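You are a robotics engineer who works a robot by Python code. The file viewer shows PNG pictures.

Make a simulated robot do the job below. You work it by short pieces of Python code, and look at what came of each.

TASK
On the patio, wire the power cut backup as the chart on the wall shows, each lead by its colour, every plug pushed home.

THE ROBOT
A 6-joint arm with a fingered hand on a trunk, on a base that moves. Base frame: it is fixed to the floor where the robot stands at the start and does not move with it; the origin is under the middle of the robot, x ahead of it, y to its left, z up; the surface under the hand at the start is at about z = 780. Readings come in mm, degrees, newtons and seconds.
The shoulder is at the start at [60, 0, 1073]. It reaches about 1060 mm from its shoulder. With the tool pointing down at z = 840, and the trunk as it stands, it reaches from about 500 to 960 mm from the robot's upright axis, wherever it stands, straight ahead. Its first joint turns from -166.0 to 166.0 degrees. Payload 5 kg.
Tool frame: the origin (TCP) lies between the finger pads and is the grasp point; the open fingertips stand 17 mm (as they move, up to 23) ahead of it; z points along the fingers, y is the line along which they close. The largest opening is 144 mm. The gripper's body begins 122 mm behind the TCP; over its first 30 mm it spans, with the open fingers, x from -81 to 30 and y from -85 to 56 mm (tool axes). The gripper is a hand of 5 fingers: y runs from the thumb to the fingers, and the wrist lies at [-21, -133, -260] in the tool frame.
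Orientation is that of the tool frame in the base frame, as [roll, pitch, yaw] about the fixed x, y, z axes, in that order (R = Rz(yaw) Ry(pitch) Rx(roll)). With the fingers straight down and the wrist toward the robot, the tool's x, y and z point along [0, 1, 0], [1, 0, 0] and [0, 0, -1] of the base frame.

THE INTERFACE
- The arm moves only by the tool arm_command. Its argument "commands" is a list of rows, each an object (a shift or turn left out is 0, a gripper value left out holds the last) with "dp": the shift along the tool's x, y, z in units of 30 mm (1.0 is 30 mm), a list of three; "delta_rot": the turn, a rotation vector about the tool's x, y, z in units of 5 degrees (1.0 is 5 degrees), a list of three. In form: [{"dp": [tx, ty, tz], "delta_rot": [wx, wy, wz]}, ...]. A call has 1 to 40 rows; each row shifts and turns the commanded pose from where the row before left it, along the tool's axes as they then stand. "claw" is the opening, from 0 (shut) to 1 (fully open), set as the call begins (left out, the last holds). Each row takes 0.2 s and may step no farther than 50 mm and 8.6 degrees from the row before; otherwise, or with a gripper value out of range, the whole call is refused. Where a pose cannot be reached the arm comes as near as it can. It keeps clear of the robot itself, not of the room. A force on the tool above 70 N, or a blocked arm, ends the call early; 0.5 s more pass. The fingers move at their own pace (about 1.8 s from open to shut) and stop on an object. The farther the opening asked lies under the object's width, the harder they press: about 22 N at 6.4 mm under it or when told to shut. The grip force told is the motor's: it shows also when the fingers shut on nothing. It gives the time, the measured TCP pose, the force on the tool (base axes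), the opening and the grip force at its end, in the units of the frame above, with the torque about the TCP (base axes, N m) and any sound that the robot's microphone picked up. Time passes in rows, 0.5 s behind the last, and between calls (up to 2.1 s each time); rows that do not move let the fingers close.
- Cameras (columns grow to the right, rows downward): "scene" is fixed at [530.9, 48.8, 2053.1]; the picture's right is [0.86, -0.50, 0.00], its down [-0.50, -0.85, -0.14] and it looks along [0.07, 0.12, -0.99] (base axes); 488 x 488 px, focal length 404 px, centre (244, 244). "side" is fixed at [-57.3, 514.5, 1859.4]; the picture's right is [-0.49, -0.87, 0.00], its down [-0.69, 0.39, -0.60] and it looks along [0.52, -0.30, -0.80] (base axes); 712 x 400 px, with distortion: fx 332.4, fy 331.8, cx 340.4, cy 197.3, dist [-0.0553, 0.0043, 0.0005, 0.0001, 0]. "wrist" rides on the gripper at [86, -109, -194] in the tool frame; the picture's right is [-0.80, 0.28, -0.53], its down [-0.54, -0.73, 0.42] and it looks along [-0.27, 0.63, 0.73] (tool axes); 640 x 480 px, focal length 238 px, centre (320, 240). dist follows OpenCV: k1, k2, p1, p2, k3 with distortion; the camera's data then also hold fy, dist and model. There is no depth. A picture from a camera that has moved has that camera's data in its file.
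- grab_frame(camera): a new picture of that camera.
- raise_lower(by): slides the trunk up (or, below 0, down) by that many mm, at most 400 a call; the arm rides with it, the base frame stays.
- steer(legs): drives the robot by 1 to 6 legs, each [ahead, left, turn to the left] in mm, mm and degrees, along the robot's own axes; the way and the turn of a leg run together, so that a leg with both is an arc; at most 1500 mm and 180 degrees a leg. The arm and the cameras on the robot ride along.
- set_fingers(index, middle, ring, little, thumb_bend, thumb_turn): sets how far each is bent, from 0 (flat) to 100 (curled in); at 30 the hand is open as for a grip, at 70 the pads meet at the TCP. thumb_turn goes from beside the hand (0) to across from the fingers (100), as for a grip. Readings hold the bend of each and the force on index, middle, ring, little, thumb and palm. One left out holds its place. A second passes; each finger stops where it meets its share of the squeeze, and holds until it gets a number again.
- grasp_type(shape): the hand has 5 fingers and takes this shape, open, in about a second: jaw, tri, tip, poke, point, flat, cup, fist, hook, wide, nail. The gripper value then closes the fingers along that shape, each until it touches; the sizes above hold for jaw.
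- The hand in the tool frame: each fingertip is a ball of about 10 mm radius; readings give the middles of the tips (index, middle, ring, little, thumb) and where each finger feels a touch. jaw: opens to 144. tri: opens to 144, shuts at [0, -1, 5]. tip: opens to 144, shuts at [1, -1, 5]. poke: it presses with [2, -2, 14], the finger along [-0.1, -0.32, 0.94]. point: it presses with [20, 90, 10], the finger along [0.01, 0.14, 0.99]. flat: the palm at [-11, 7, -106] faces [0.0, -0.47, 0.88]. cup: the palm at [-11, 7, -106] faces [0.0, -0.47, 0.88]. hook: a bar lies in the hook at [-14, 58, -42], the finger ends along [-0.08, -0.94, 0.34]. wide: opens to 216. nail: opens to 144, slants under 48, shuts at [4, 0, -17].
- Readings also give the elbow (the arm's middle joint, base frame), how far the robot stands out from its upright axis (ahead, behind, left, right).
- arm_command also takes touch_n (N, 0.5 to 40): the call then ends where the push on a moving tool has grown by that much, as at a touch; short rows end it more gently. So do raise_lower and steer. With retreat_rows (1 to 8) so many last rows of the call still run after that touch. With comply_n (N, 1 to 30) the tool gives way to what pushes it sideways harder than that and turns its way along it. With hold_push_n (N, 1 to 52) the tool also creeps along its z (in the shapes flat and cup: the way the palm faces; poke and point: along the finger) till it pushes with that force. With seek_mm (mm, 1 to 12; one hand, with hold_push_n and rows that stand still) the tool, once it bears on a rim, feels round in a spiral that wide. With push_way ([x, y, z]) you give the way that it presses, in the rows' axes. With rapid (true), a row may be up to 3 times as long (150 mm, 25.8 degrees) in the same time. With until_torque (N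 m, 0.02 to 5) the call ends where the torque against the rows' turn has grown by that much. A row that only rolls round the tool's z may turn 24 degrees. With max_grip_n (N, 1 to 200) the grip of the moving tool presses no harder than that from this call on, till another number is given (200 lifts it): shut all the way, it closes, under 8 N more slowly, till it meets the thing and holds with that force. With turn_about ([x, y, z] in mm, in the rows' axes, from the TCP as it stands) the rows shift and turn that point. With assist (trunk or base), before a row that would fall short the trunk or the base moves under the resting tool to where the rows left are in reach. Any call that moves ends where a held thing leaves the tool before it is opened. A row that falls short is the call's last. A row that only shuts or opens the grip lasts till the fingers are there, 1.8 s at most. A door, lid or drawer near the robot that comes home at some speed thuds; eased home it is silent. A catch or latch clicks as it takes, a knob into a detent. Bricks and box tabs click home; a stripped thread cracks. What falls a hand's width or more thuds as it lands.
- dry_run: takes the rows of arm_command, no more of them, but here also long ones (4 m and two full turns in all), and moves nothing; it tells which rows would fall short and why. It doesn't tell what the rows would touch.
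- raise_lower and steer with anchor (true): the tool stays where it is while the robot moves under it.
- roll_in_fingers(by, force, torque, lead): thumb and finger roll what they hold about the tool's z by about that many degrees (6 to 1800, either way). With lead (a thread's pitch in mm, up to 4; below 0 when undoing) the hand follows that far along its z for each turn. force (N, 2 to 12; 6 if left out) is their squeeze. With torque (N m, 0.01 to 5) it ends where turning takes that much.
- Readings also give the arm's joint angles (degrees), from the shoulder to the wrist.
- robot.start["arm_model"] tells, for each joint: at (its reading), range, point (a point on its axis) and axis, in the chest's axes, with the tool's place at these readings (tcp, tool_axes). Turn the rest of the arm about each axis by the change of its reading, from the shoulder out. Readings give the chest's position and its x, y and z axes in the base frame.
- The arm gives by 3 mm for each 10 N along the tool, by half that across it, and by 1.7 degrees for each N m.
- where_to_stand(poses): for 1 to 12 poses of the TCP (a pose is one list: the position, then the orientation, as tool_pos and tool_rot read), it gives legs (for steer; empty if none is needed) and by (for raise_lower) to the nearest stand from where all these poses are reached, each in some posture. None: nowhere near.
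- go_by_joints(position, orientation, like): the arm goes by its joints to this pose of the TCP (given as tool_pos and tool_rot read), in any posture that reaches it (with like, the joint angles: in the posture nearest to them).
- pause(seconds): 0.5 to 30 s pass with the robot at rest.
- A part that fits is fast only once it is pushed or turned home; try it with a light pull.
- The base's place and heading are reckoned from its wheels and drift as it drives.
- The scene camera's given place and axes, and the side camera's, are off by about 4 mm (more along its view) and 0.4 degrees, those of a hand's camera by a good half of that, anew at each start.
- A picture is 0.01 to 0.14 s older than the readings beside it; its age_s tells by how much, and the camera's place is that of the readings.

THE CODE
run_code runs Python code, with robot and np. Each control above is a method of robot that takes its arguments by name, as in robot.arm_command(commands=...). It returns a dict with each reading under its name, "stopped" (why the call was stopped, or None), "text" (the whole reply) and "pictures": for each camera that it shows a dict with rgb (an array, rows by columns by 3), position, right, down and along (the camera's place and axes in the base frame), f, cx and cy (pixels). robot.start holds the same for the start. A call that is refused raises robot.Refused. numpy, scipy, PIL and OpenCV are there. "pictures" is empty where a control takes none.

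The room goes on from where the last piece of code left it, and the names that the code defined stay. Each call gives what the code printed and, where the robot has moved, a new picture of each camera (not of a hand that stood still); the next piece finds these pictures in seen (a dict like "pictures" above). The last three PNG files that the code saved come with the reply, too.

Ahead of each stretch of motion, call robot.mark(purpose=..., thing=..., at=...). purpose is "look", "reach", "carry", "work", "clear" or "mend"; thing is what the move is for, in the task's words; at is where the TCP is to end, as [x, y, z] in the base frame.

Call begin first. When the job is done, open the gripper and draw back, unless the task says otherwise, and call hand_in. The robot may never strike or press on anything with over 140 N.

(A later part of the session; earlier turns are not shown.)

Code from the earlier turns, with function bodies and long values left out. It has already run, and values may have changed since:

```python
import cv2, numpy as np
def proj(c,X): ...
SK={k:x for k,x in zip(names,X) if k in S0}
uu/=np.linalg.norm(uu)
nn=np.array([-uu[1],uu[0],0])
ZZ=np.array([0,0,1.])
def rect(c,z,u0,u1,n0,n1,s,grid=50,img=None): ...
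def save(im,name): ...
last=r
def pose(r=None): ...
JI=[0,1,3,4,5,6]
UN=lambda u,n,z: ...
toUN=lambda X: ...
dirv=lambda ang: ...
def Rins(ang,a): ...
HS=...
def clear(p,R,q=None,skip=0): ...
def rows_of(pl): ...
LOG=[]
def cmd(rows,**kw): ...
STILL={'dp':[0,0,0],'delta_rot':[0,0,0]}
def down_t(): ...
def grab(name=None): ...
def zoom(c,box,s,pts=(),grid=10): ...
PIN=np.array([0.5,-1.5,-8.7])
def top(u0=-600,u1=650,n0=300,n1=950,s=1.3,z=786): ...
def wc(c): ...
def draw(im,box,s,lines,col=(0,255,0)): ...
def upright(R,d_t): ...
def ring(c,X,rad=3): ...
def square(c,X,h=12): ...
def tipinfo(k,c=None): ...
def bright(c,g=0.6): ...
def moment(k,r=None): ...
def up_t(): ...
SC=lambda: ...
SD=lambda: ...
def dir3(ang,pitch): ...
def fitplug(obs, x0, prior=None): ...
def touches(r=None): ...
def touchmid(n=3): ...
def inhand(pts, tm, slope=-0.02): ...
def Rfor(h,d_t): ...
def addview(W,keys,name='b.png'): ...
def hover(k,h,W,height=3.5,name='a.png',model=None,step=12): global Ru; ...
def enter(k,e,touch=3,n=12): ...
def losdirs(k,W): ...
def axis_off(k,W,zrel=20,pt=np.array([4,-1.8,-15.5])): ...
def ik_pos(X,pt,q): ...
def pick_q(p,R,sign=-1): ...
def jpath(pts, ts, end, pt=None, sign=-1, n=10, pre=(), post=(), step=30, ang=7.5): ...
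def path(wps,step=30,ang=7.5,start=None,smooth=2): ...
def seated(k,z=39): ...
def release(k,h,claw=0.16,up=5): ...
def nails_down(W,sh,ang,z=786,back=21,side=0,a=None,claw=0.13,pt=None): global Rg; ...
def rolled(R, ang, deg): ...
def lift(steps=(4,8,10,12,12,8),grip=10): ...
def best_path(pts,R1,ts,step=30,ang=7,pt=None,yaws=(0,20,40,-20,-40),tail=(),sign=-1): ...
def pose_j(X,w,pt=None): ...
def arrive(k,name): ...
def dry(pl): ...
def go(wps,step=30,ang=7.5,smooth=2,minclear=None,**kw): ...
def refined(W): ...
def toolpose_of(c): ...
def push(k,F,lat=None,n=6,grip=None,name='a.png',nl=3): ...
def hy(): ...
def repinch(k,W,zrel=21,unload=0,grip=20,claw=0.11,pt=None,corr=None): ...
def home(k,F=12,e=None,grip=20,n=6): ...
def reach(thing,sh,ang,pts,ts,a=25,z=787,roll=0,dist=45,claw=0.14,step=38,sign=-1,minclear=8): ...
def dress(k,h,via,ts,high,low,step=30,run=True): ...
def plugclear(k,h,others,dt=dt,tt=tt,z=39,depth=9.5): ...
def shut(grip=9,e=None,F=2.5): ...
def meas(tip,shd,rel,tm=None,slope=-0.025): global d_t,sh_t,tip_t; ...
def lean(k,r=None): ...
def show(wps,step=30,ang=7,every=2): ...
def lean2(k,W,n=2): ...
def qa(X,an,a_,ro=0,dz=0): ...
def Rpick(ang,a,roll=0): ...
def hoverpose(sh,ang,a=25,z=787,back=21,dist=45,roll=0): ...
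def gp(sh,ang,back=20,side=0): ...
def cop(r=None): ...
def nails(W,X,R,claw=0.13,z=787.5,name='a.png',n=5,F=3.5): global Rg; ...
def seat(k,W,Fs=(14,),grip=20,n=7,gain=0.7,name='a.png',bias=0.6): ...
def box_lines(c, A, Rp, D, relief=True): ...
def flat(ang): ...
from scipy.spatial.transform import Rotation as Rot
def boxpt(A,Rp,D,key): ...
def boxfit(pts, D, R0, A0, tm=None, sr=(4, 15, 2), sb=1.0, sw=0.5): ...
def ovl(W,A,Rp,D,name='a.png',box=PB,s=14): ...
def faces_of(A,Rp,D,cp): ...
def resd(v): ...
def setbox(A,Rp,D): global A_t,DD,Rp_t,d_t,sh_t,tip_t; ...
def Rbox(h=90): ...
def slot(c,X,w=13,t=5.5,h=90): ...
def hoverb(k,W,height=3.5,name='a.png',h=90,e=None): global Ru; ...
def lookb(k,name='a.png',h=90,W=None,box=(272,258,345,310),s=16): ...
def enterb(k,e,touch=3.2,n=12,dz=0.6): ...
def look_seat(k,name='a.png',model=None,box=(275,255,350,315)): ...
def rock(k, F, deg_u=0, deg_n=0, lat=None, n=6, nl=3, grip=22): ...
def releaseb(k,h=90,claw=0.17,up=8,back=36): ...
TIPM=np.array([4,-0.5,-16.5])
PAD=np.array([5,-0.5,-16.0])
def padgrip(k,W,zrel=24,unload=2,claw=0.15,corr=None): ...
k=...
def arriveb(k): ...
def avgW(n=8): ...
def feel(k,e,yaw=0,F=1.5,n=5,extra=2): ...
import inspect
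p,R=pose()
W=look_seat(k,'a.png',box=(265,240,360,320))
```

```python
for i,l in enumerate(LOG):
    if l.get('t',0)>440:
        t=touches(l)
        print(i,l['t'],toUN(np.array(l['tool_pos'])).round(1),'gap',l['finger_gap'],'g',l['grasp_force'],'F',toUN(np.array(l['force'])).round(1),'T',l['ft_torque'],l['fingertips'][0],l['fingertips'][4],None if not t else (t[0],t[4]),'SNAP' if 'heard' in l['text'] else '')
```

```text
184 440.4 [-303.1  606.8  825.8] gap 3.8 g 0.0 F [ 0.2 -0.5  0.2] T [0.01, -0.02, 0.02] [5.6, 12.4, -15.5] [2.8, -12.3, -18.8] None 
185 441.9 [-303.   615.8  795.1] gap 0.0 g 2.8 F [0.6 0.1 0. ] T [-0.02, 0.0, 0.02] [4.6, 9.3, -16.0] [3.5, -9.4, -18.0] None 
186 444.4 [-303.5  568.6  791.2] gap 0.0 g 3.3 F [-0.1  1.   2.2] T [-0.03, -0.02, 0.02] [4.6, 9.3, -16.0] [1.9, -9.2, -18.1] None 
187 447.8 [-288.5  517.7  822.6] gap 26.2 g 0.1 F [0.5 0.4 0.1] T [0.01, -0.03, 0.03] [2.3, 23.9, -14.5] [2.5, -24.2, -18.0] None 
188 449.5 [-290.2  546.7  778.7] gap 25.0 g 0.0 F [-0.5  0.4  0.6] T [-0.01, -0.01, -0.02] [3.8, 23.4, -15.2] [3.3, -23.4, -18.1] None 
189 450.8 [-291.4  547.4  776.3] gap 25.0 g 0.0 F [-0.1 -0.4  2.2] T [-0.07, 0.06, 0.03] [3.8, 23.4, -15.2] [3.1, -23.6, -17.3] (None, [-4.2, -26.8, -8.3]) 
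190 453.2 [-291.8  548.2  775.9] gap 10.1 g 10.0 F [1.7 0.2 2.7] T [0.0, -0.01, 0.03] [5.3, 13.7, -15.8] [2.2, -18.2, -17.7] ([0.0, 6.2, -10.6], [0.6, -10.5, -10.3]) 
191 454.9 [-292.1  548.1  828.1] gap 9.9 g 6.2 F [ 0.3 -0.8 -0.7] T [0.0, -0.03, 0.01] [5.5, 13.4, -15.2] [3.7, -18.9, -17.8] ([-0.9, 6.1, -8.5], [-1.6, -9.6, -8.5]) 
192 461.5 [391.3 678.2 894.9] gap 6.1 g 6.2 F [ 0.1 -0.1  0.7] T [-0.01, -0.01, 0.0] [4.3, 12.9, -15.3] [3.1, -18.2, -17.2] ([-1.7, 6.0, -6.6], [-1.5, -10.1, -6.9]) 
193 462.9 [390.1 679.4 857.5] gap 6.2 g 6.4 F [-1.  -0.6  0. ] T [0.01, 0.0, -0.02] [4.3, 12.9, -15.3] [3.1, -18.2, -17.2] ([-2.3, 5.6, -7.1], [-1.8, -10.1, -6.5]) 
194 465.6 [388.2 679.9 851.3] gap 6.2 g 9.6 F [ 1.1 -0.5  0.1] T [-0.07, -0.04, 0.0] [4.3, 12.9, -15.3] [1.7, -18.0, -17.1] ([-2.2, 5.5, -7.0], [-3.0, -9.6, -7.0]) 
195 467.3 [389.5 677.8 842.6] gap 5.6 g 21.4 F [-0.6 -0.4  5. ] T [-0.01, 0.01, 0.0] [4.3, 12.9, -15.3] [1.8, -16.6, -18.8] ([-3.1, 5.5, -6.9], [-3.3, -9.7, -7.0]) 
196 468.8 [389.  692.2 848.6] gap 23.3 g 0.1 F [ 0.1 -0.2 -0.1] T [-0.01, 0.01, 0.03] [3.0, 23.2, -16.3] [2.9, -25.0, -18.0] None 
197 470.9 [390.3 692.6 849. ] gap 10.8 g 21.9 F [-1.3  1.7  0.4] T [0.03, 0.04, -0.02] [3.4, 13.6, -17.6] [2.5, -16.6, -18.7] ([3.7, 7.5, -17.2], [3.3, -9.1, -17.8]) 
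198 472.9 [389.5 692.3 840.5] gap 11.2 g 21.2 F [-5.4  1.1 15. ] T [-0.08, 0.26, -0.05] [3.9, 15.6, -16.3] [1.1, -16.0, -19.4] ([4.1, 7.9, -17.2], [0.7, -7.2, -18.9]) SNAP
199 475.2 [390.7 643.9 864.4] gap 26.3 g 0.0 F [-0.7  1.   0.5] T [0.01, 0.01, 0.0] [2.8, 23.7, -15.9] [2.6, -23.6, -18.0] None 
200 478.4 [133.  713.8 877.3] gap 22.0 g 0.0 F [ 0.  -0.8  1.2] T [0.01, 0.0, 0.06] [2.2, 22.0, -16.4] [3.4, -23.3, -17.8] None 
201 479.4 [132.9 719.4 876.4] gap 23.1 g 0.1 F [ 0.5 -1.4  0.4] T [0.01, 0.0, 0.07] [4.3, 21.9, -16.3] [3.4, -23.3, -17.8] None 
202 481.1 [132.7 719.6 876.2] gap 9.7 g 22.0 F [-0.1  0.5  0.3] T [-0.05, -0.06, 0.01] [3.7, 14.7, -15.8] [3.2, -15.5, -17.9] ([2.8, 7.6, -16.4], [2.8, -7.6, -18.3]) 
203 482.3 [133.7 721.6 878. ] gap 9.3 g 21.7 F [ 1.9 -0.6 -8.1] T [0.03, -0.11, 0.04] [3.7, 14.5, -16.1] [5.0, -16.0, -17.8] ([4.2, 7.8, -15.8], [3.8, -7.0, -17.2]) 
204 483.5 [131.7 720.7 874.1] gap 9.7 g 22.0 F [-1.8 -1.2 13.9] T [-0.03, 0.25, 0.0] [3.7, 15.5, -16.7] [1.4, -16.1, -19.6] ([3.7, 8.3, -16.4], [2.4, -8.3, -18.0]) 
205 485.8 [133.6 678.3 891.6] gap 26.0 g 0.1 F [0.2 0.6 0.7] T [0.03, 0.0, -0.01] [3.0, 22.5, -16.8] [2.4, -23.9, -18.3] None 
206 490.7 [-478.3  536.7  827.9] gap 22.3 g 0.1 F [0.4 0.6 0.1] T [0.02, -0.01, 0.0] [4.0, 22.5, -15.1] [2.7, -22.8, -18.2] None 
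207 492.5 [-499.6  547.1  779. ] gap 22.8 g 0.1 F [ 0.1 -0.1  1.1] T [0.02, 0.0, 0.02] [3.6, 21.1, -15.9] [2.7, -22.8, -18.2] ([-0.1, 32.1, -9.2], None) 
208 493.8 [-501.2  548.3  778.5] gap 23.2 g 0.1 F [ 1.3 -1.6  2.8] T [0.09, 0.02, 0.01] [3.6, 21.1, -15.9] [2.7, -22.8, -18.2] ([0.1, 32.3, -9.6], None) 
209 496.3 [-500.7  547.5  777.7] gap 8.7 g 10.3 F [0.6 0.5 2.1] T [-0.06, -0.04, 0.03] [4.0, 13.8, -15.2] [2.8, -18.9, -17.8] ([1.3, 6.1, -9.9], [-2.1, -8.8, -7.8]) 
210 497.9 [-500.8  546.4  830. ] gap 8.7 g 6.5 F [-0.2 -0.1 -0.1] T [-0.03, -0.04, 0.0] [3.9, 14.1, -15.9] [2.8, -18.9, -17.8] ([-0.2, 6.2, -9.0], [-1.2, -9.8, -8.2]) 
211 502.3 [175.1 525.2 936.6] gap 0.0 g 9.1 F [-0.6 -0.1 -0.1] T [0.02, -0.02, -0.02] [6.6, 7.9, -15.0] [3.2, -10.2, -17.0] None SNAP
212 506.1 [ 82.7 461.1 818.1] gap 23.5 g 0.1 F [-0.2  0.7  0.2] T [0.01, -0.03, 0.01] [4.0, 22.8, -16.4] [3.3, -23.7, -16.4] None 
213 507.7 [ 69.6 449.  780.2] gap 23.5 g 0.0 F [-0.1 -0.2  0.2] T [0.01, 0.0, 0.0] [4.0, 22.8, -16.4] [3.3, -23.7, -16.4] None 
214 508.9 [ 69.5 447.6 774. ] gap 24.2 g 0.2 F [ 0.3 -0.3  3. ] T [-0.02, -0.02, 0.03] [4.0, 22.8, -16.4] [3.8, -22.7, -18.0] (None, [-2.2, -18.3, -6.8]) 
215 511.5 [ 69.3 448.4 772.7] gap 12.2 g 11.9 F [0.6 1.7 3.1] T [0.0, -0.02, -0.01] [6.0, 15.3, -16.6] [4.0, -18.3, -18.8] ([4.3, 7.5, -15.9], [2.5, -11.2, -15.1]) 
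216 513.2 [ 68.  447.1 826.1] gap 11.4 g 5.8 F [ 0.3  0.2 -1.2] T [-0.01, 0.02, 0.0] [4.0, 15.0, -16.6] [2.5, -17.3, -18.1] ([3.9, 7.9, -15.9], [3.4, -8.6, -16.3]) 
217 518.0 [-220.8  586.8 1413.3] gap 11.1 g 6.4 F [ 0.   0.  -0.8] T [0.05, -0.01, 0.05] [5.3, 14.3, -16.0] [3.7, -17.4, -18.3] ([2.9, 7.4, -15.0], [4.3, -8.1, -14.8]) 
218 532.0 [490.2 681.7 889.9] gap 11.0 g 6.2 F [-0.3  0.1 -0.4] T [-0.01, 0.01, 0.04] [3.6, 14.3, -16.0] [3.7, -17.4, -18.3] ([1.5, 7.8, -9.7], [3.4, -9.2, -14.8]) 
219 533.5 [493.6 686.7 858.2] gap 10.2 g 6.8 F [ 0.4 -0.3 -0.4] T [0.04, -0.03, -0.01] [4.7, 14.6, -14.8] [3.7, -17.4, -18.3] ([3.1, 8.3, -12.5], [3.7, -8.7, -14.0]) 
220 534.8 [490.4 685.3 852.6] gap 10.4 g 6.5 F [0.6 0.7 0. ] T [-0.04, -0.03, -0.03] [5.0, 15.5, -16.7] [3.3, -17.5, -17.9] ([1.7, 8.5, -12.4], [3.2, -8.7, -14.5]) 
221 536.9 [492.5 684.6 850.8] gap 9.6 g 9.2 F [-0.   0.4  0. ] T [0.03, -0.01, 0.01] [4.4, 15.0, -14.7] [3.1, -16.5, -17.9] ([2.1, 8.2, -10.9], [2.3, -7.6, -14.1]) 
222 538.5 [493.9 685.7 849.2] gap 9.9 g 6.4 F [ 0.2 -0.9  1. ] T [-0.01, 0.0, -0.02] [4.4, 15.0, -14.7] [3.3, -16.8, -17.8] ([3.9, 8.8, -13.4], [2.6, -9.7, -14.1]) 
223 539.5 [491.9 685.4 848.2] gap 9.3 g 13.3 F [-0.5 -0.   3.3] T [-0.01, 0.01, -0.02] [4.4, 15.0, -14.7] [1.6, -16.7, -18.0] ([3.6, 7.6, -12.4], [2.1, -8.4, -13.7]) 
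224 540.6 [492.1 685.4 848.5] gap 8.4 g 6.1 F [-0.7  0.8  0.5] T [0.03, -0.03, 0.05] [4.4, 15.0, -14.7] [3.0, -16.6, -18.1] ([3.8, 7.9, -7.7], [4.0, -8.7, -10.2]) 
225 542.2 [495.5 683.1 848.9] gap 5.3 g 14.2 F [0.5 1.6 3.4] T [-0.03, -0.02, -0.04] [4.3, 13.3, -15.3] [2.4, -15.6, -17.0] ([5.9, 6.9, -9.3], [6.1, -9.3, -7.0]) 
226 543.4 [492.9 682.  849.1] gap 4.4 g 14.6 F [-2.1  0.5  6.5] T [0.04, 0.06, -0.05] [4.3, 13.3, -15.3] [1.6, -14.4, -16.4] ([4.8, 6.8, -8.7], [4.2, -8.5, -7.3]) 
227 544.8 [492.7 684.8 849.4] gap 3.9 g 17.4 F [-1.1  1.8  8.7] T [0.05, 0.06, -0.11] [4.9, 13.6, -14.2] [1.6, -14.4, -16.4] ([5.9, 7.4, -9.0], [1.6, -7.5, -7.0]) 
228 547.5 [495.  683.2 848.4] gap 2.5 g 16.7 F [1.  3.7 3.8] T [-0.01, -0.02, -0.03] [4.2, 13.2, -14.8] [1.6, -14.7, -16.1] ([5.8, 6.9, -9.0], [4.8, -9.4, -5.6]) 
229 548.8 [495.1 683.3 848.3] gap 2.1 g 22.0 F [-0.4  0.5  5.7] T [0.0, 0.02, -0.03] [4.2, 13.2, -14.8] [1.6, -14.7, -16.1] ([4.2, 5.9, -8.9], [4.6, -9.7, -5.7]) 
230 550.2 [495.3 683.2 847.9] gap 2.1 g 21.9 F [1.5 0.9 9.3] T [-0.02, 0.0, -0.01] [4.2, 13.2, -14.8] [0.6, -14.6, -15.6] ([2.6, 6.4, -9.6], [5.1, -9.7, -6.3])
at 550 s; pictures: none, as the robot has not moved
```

```python
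for i in list(range(218,231)):
    l=LOG[i]; p,R=pose(l); t=touches(l); f=lambda x:toUN(p+R@np.array(x)-SK[k]).round(1)
    z=toUN(R[:,2])
    print(i,'hd',round(np.degrees(np.arctan2(z[1],z[0])),1),'pitch',round(np.degrees(np.arcsin(z[2])),1),'roll',round(np.degrees(np.arcsin(R[2,1])),1),'touch',f(t[0]),f(t[4]),'mid',f((np.array(t[0])+t[4])/2),'balls',f(l['fingertips'][0]),f(l['fingertips'][4]))
for i in range(192,199):
    l=LOG[i]; p,R=pose(l); t=touches(l); f=lambda x:toUN(p+R@np.array(x)-SK['PHONE']).round(1)
    z=toUN(R[:,2])
    if t: print(i,'hd',round(np.degrees(np.arctan2(z[1],z[0])),1),'pitch',round(np.degrees(np.arcsin(z[2])),1),'roll',round(np.degrees(np.arcsin(R[2,1])),1),'touch',f(t[0]),f(t[4]),'mid',f((np.array(t[0])+t[4])/2),'balls',f(l['fingertips'][0]),f(l['fingertips'][4]))
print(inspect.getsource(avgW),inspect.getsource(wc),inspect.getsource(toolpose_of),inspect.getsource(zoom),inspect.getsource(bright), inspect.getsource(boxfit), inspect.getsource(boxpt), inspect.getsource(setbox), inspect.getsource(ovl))
print('cam rel slot',toUN(wc(W)['position']-SK[k]))
```

```text
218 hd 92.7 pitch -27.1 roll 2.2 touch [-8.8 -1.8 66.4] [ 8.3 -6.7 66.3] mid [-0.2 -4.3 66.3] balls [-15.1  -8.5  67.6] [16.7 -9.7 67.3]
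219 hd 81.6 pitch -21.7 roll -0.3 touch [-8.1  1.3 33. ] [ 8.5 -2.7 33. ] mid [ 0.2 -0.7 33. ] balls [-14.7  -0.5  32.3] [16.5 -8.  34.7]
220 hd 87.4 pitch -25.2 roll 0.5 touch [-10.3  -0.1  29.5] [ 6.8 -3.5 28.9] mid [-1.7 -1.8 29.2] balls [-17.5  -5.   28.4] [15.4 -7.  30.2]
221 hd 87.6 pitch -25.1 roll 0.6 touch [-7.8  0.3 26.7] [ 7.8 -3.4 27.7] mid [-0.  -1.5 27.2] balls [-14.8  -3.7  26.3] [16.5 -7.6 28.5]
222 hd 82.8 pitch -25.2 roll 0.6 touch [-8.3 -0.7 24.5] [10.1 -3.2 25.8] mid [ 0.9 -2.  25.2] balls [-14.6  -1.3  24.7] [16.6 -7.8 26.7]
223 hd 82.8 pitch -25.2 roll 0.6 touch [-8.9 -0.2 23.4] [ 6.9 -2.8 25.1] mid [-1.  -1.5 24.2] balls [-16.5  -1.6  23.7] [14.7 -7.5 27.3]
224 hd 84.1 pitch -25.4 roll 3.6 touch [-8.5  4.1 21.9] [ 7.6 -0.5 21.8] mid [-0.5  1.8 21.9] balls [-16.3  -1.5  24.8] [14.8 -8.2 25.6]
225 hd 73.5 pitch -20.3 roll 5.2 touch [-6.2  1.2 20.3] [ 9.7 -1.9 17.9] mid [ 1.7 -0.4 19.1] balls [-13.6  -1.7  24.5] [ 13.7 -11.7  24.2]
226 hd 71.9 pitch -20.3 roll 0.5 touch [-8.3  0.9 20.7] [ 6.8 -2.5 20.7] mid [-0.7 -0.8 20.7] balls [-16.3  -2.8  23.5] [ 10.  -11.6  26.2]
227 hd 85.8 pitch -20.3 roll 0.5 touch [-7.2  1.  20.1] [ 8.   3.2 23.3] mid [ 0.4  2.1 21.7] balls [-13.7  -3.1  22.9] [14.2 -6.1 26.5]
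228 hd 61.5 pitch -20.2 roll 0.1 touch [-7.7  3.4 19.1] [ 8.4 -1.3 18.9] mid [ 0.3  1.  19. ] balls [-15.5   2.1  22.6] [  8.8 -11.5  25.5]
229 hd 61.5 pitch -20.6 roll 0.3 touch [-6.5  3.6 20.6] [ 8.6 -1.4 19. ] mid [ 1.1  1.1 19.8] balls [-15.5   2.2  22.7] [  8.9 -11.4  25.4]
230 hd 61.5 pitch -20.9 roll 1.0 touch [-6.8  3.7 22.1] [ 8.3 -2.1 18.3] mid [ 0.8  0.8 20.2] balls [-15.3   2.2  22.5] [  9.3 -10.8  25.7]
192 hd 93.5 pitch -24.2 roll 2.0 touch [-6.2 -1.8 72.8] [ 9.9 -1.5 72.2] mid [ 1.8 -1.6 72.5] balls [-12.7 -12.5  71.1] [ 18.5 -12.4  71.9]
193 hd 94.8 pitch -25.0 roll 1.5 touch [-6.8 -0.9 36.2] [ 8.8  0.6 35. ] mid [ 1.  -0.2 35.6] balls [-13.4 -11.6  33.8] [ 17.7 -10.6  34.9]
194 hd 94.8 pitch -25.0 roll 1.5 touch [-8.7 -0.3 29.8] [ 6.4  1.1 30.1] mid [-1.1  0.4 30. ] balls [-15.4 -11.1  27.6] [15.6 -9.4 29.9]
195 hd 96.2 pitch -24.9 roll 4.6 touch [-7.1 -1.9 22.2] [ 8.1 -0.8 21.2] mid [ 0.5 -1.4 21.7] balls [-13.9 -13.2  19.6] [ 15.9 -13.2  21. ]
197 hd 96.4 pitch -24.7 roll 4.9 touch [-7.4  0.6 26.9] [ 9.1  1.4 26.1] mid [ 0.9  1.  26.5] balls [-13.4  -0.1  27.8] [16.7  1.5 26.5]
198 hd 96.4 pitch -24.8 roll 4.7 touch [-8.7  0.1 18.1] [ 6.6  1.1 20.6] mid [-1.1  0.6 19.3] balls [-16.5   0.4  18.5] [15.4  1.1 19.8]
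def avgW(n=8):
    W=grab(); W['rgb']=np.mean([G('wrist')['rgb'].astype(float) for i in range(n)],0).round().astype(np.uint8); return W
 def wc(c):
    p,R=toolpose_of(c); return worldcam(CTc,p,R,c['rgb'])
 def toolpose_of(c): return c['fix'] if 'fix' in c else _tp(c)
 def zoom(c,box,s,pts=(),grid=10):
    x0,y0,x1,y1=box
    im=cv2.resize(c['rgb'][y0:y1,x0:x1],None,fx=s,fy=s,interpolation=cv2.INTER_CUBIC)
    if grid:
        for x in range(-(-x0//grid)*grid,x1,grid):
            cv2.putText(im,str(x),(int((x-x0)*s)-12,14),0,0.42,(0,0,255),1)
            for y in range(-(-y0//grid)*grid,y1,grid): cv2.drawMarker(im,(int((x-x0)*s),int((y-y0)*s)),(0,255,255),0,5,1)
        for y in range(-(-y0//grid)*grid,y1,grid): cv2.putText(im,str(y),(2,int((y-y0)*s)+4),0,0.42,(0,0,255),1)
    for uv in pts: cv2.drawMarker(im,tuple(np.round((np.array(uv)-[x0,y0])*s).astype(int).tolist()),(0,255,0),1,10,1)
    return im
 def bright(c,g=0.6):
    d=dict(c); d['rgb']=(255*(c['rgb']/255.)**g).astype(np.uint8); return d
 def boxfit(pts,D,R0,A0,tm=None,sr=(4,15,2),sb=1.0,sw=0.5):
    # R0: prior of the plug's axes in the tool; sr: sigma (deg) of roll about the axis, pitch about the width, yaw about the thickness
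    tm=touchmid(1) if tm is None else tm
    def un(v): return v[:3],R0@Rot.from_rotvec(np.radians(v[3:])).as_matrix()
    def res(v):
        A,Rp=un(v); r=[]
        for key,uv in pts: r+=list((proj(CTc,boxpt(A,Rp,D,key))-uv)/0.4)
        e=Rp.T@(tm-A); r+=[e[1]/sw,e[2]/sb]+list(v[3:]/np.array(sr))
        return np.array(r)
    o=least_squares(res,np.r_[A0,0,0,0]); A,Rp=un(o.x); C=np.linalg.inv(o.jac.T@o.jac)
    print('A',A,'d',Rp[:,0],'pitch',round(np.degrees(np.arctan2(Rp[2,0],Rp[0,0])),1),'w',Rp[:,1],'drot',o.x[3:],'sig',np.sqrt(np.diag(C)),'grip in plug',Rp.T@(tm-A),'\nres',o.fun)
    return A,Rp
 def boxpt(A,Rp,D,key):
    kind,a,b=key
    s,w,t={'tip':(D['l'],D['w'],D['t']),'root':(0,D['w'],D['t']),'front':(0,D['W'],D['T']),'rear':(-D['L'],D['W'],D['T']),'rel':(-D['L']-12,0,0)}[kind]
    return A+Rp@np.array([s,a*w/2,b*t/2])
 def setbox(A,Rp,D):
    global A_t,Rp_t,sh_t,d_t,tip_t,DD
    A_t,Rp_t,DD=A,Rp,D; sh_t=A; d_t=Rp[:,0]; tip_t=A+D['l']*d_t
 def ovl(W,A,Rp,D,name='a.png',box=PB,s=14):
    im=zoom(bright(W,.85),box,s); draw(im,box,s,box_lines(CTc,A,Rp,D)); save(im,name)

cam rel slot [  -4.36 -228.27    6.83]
at 550 s; pictures: none, as the robot has not moved
```

```python
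Wa=avgW(12); c=wc(Wa)
def front(c,P,hw=22,z0=-6,z1=48,s=22,dn=0,g=0.7,ang=0):
    # resample on the upright plane through P (facing the robot)
    ud=dirv(ang); nd=dirv(ang+90)
    us=np.arange(-hw,hw,1/s); zs=np.arange(z1,z0,-1/s); U,Z=np.meshgrid(us,zs)
    X=P+U[...,None]*ud+Z[...,None]*ZZ+dn*nd
    d=X-c['position']; x=d@c['right']/(d@c['along'])*c['f']+c['cx']; y=d@c['down']/(d@c['along'])*c['f']+c['cy']
    im=cv2.remap(bright(c,g)['rgb'],(x-0.5).astype(np.float32),(y-0.5).astype(np.float32),cv2.INTER_CUBIC)
    for u in range(-(hw//5)*5,hw,5):
        for z in range(-(-z0//5)*5,z1,5): cv2.drawMarker(im,(int((u+hw)*s),int((z1-z)*s)),(0,255,255),0,5,1)
        cv2.putText(im,str(u),(int((u+hw)*s)-8,14),0,0.45,(255,0,0),1)
    for z in range(-(-z0//5)*5,z1,5): cv2.putText(im,str(z),(2,int((z1-z)*s)+4),0,0.45,(255,0,0),1)
    return im
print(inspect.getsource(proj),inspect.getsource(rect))
save(front(c,SK[k],dn=-2),'a.png')
```

```text
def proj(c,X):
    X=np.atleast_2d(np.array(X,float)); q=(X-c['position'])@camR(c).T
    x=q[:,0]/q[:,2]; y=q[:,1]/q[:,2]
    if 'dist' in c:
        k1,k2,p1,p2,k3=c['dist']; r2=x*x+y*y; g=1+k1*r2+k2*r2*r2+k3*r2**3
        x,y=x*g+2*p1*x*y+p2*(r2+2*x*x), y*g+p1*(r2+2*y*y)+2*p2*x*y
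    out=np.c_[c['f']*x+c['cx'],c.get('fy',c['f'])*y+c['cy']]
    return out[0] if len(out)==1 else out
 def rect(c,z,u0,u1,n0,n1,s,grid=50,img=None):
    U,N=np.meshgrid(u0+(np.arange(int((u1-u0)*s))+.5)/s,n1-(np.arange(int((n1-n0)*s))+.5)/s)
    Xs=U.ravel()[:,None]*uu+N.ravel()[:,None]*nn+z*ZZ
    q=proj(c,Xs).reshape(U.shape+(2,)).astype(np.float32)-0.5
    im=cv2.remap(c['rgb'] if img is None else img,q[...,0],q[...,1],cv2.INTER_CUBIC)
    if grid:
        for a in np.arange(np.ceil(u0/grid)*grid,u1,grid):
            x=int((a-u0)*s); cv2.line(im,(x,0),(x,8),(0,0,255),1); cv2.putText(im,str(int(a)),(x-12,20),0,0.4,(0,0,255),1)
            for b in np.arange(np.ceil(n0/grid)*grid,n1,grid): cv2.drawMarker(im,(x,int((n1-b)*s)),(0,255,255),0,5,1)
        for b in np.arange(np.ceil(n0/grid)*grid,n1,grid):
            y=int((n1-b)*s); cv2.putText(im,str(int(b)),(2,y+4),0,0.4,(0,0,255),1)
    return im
at 550 s; pictures: a.png
```

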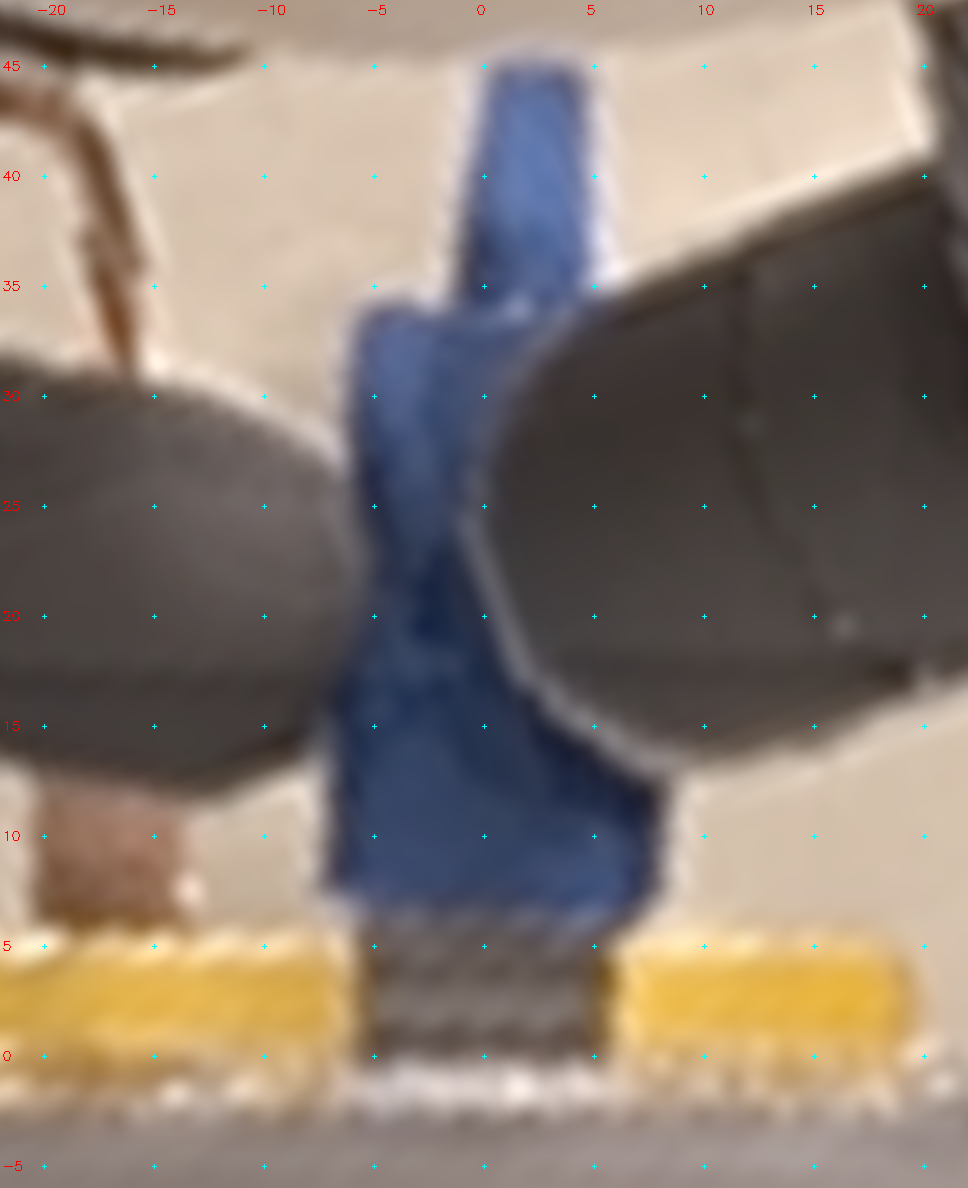

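```python
print({a:(np.array(b).shape) for a,b in HS.items()} if isinstance(HS,dict) else HS)
p,R=pose()
for dn_ in (0,-3,-5,-7):
    w=np.radians(-3*nn-dn_*uu); Q=Rot.from_rotvec(w).as_matrix(); p1=SK[k]+Q@(p-SK[k]); R1=Q@R
    q=pick_q(p1,R1); print(dn_,clear(p1,R1,q),toUN(p1+R1@np.array([86,-109,-194])),q[JI].round())
```

```text
[[   4.   14.  -17.   10.]
 [   3.  -15.  -18.   11.]
 [   8.   40.  -35.   12.]
 [  14.   45.  -70.   14.]
 [  15.   30. -100.   20.]
 [   0.  -50.  -27.   13.]
 [   5.  -50.  -80.   24.]
 [   5.  -35. -120.   28.]
 [ -14.   15.  -28.   11.]
 [ -14.   50.  -32.   11.]
 [ -38.   12.  -36.   11.]
 [ -38.   48.  -34.   11.]
 [ -62.   45.  -56.   10.]
 [ -62.    5.  -56.   10.]
 [ -62.   30.  -95.   20.]
 [ -55.  -10. -130.   27.]
 [ -21.  -55. -160.   42.]
 [ -21.  -91. -204.   45.]
 [ -21. -133. -260.   60.]
 [  88. -112. -200.   24.]
 [  50. -100. -200.   15.]]
0 (11.0, 2) [487.85 445.11 834.52] [ 31.  53.  89. -59. -71. -21.]
-3 (10.9, 2) [488.17 445.02 822.54] [ 32.  54.  89. -55. -74. -22.]
-5 (10.1, 19) [488.38 445.31 814.56] [ 32.  55.  89. -53. -77. -23.]
-7 (1.9, 19) [488.59 445.88 806.59] [ 32.  56.  89. -51. -79. -24.]
at 550 s; pictures: none, as the robot has not moved
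```

```python
W=rock(k,9,-2.5,-4.5,UN(-0.1,-0.3,0),n=7,nl=5,grip=22)
print(toUN(last['force']),toUN(np.array(last['mean force'])),last['finger_gap'],lean2(k,W,1))
Wa=avgW(6); save(front(wc(Wa),SK[k],dn=-2),'a.png')
```

```text
t 551.8 unz [494.72 681.27 848.7 ] rot [175.6, 74.2, 168.9] F(unz) [-0.62  1.43  8.8 ] T [0.02, 0.05, -0.08] gap 2.0 grip 22.0 ff [29.9, 0.0, 0.0, 0.0, 23.3, 0.1] stop None ['mean force: [1.04, 1.18, 8.09]', 'touch: [[2.9, 5.8, -8.9], -, -, -, [4.1, -9.2, -6.0]]', "joints allow a turn about the tool's z of: [250.0, -90.0]"]
lean [ 1.68 -0.84 19.36] [4.2, 13.2, -14.8] [0.6, -14.6, -15.6] 
[-0.62  1.43  8.8 ] [-0.71  1.4   8.09] 2.0 [ 1.68 -0.84 19.36]
at 552 s; pictures: scene, wrist, side, a.png
```

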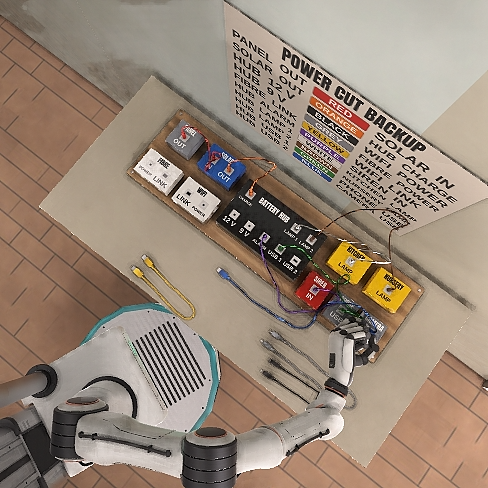

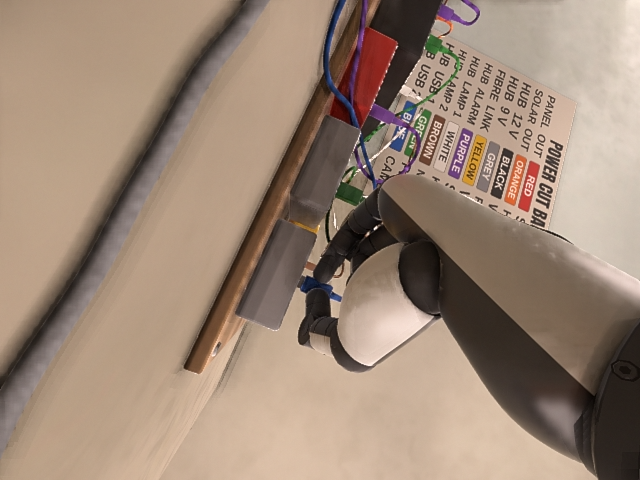

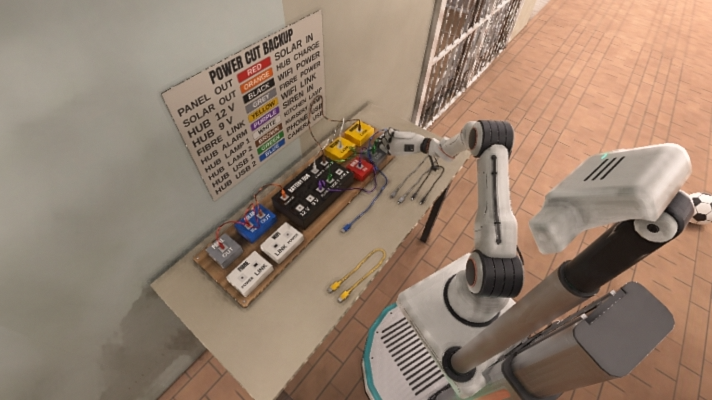

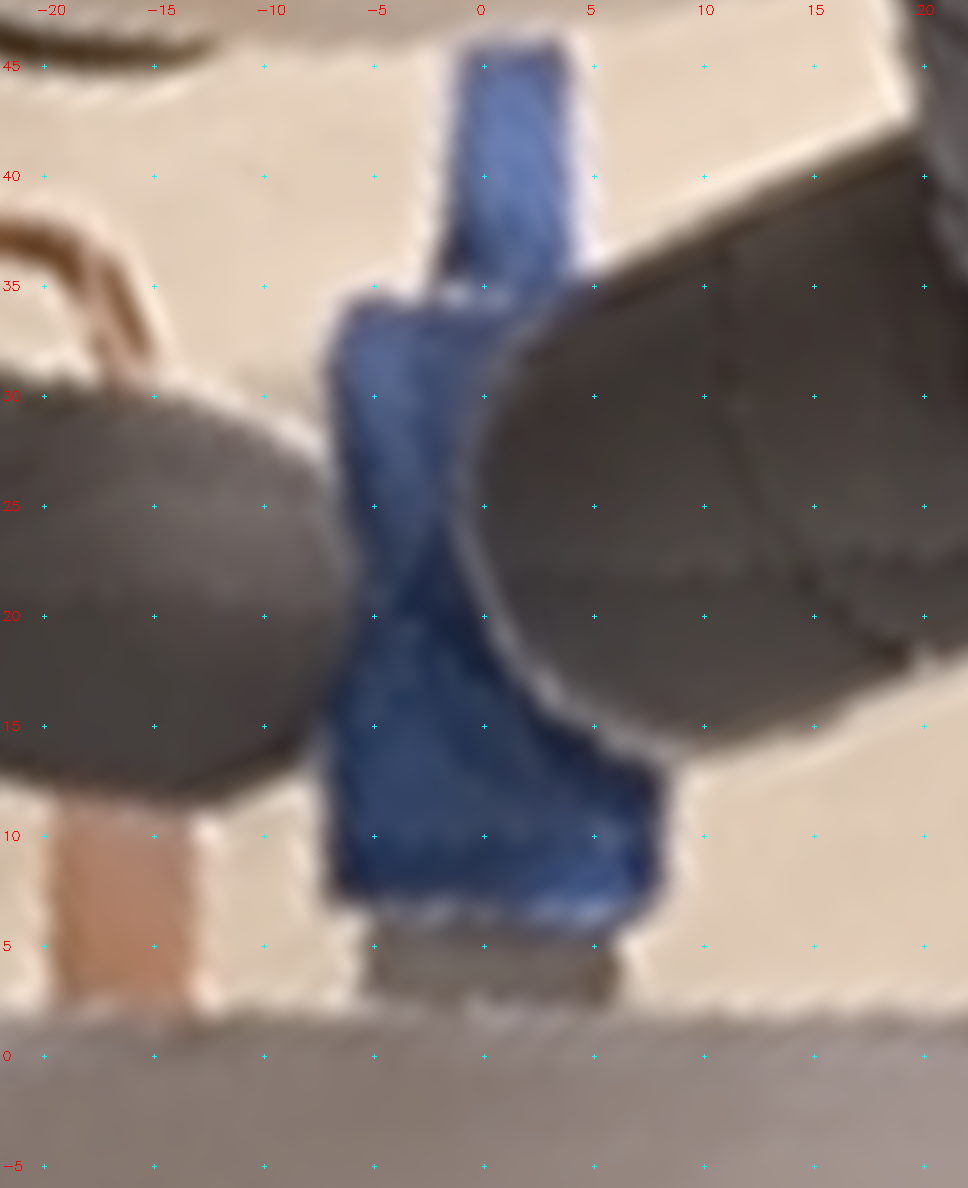

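```python
def twist(k,F,yaw,deg_u=0,deg_n=0,lat=None,n=8,nl=6,grip=22):
    p,R=pose(); w=np.radians(deg_u*nn-deg_n*uu+yaw*ZZ); lat=np.zeros(3) if lat is None else lat
    pl=[(SK[k]+Rot.from_rotvec(w*f).apply(p-SK[k])+lat*f,Rot.from_rotvec(w*f).as_matrix()@R) for f in np.linspace(0,1,nl+1)]
    print('clear',clear(*pl[-1],pick_q(*pl[-1])))
    r=cmd(rows_of(pl)+[STILL]*(n-nl),hold_push_n=F,push_way=down_t(),claw=0.0,max_grip_n=grip); W=avgW(5)
    save(front(wc(W),SK[k],dn=-2),'a.png')
    print('lean',lean2(k,W,1),last['fingertips'][0],last['fingertips'][4],'mean F',toUN(np.array(last['mean force'])),'SNAP' if 'heard' in r['text'] else ''); return W
W=twist(k,8,-8,-0.5,1.0,UN(-0.1,0.2,0))
```

```text
clear (10.9, 2)
t 553.6 unz [496.26 681.63 845.2 ] rot [178.3, 73.9, 163.4] F(unz) [ 0.71 -0.39  7.  ] T [-0.01, 0.07, -0.01] gap 1.5 grip 22.5 ff [30.4, 0.0, 0.0, 0.1, 25.4, 0.1] stop None ['mean force: [1.16, -0.03, 7.51]', 'touch: [[1.9, 6.4, -9.1], -, -, -, [3.6, -10.4, -5.2]]', "joints allow a turn about the tool's z of: [260.0, -70.0]"]
lean [ 1.99 -0.21 17.7 ] [5.4, 12.6, -14.7] [1.9, -15.7, -15.9] mean F [0.46 1.07 7.51]
at 554 s; pictures: scene, wrist, side, a.png
```

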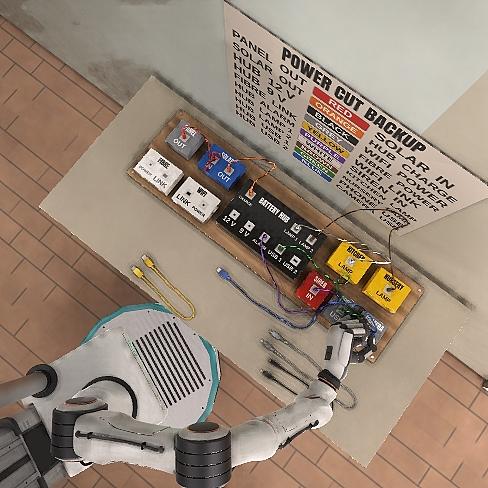

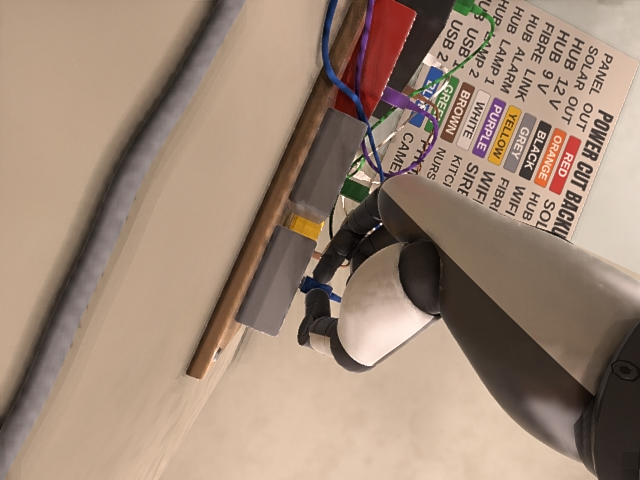

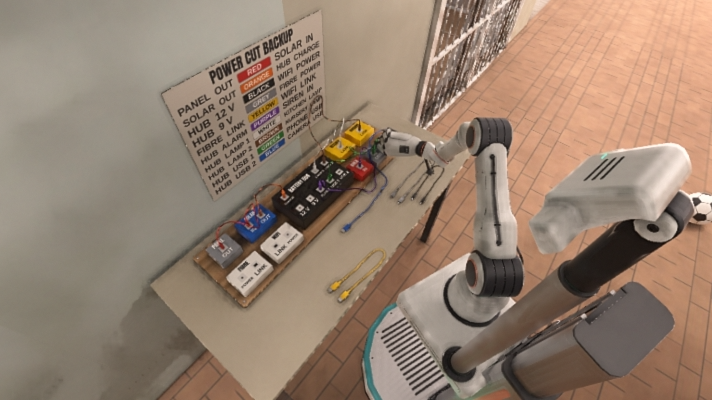

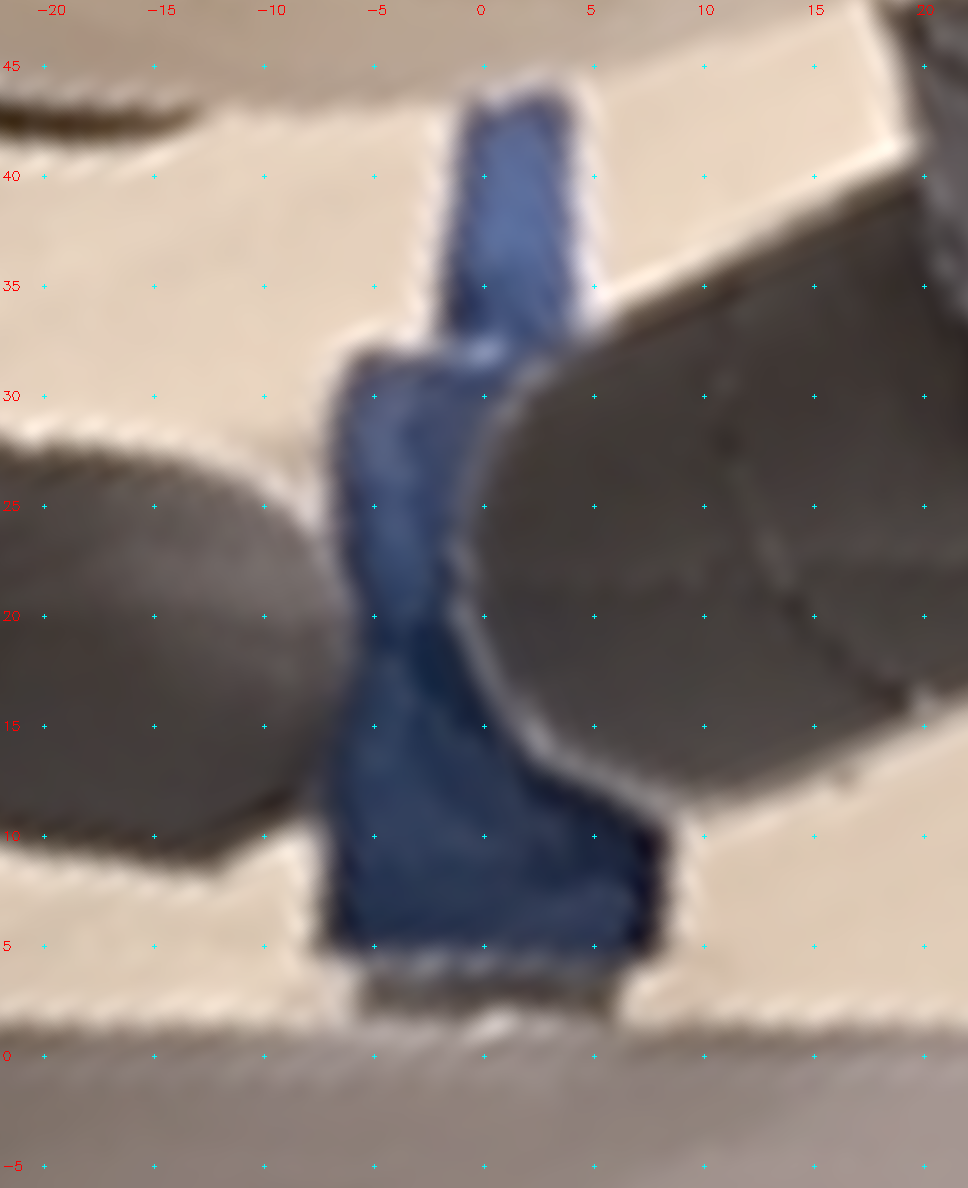

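```python
W=twist(k,15,-1,-0.5,1.5,UN(-0.1,0.2,0),n=8,nl=3); print(last['text'][-400:])
```

```text
clear (7.0, 2)
t 555.4 unz [495.49 681.61 840.2 ] rot [-177.6, 72.9, 166.5] F(unz) [-1.28 -0.24 14.4 ] T [0.04, 0.1, -0.06] gap 1.5 grip 22.0 ff [31.6, 0.1, 0.0, 0.1, 25.3, 0.0] stop None ['mean force: [-0.48, 1.05, 12.04]', 'touch: [[2.6, 5.8, -8.8], -, -, -, [4.5, -10.3, -6.2]]', "joints allow a turn about the tool's z of: [260.0, -70.0]", 'heard: snap']
lean [ 0.96 -0.53 11.58] [3.8, 12.3, -15.5] [1.0, -15.9, -16.5] mean F [-1.15 -0.06 12.04] SNAP
 -6.2]]
joint angles: [29.0, 51.8, 0.0, 95.5, -44.8, -67.9, -31.7]
elbow: [324.9, -143.9, 1260.2]
joints allow a turn about the tool's z of: [260.0, -70.0]
trunk travel left (down, up): [-482.0, 108.0]
robot x, y, heading: [-2.1, 0.7, 0.2]
stands out: [822.0, 319.0, 319.0, 330.0]
chest position: [-0.1, -0.4, 1075.9]
chest axes: [[1.0, 0.0, -0.0001], [0.0, 1.0, 0.0], [0.0001, 0.0, 1.0]]
heard: snap
at 556 s; pictures: scene, wrist, side, a.png
```

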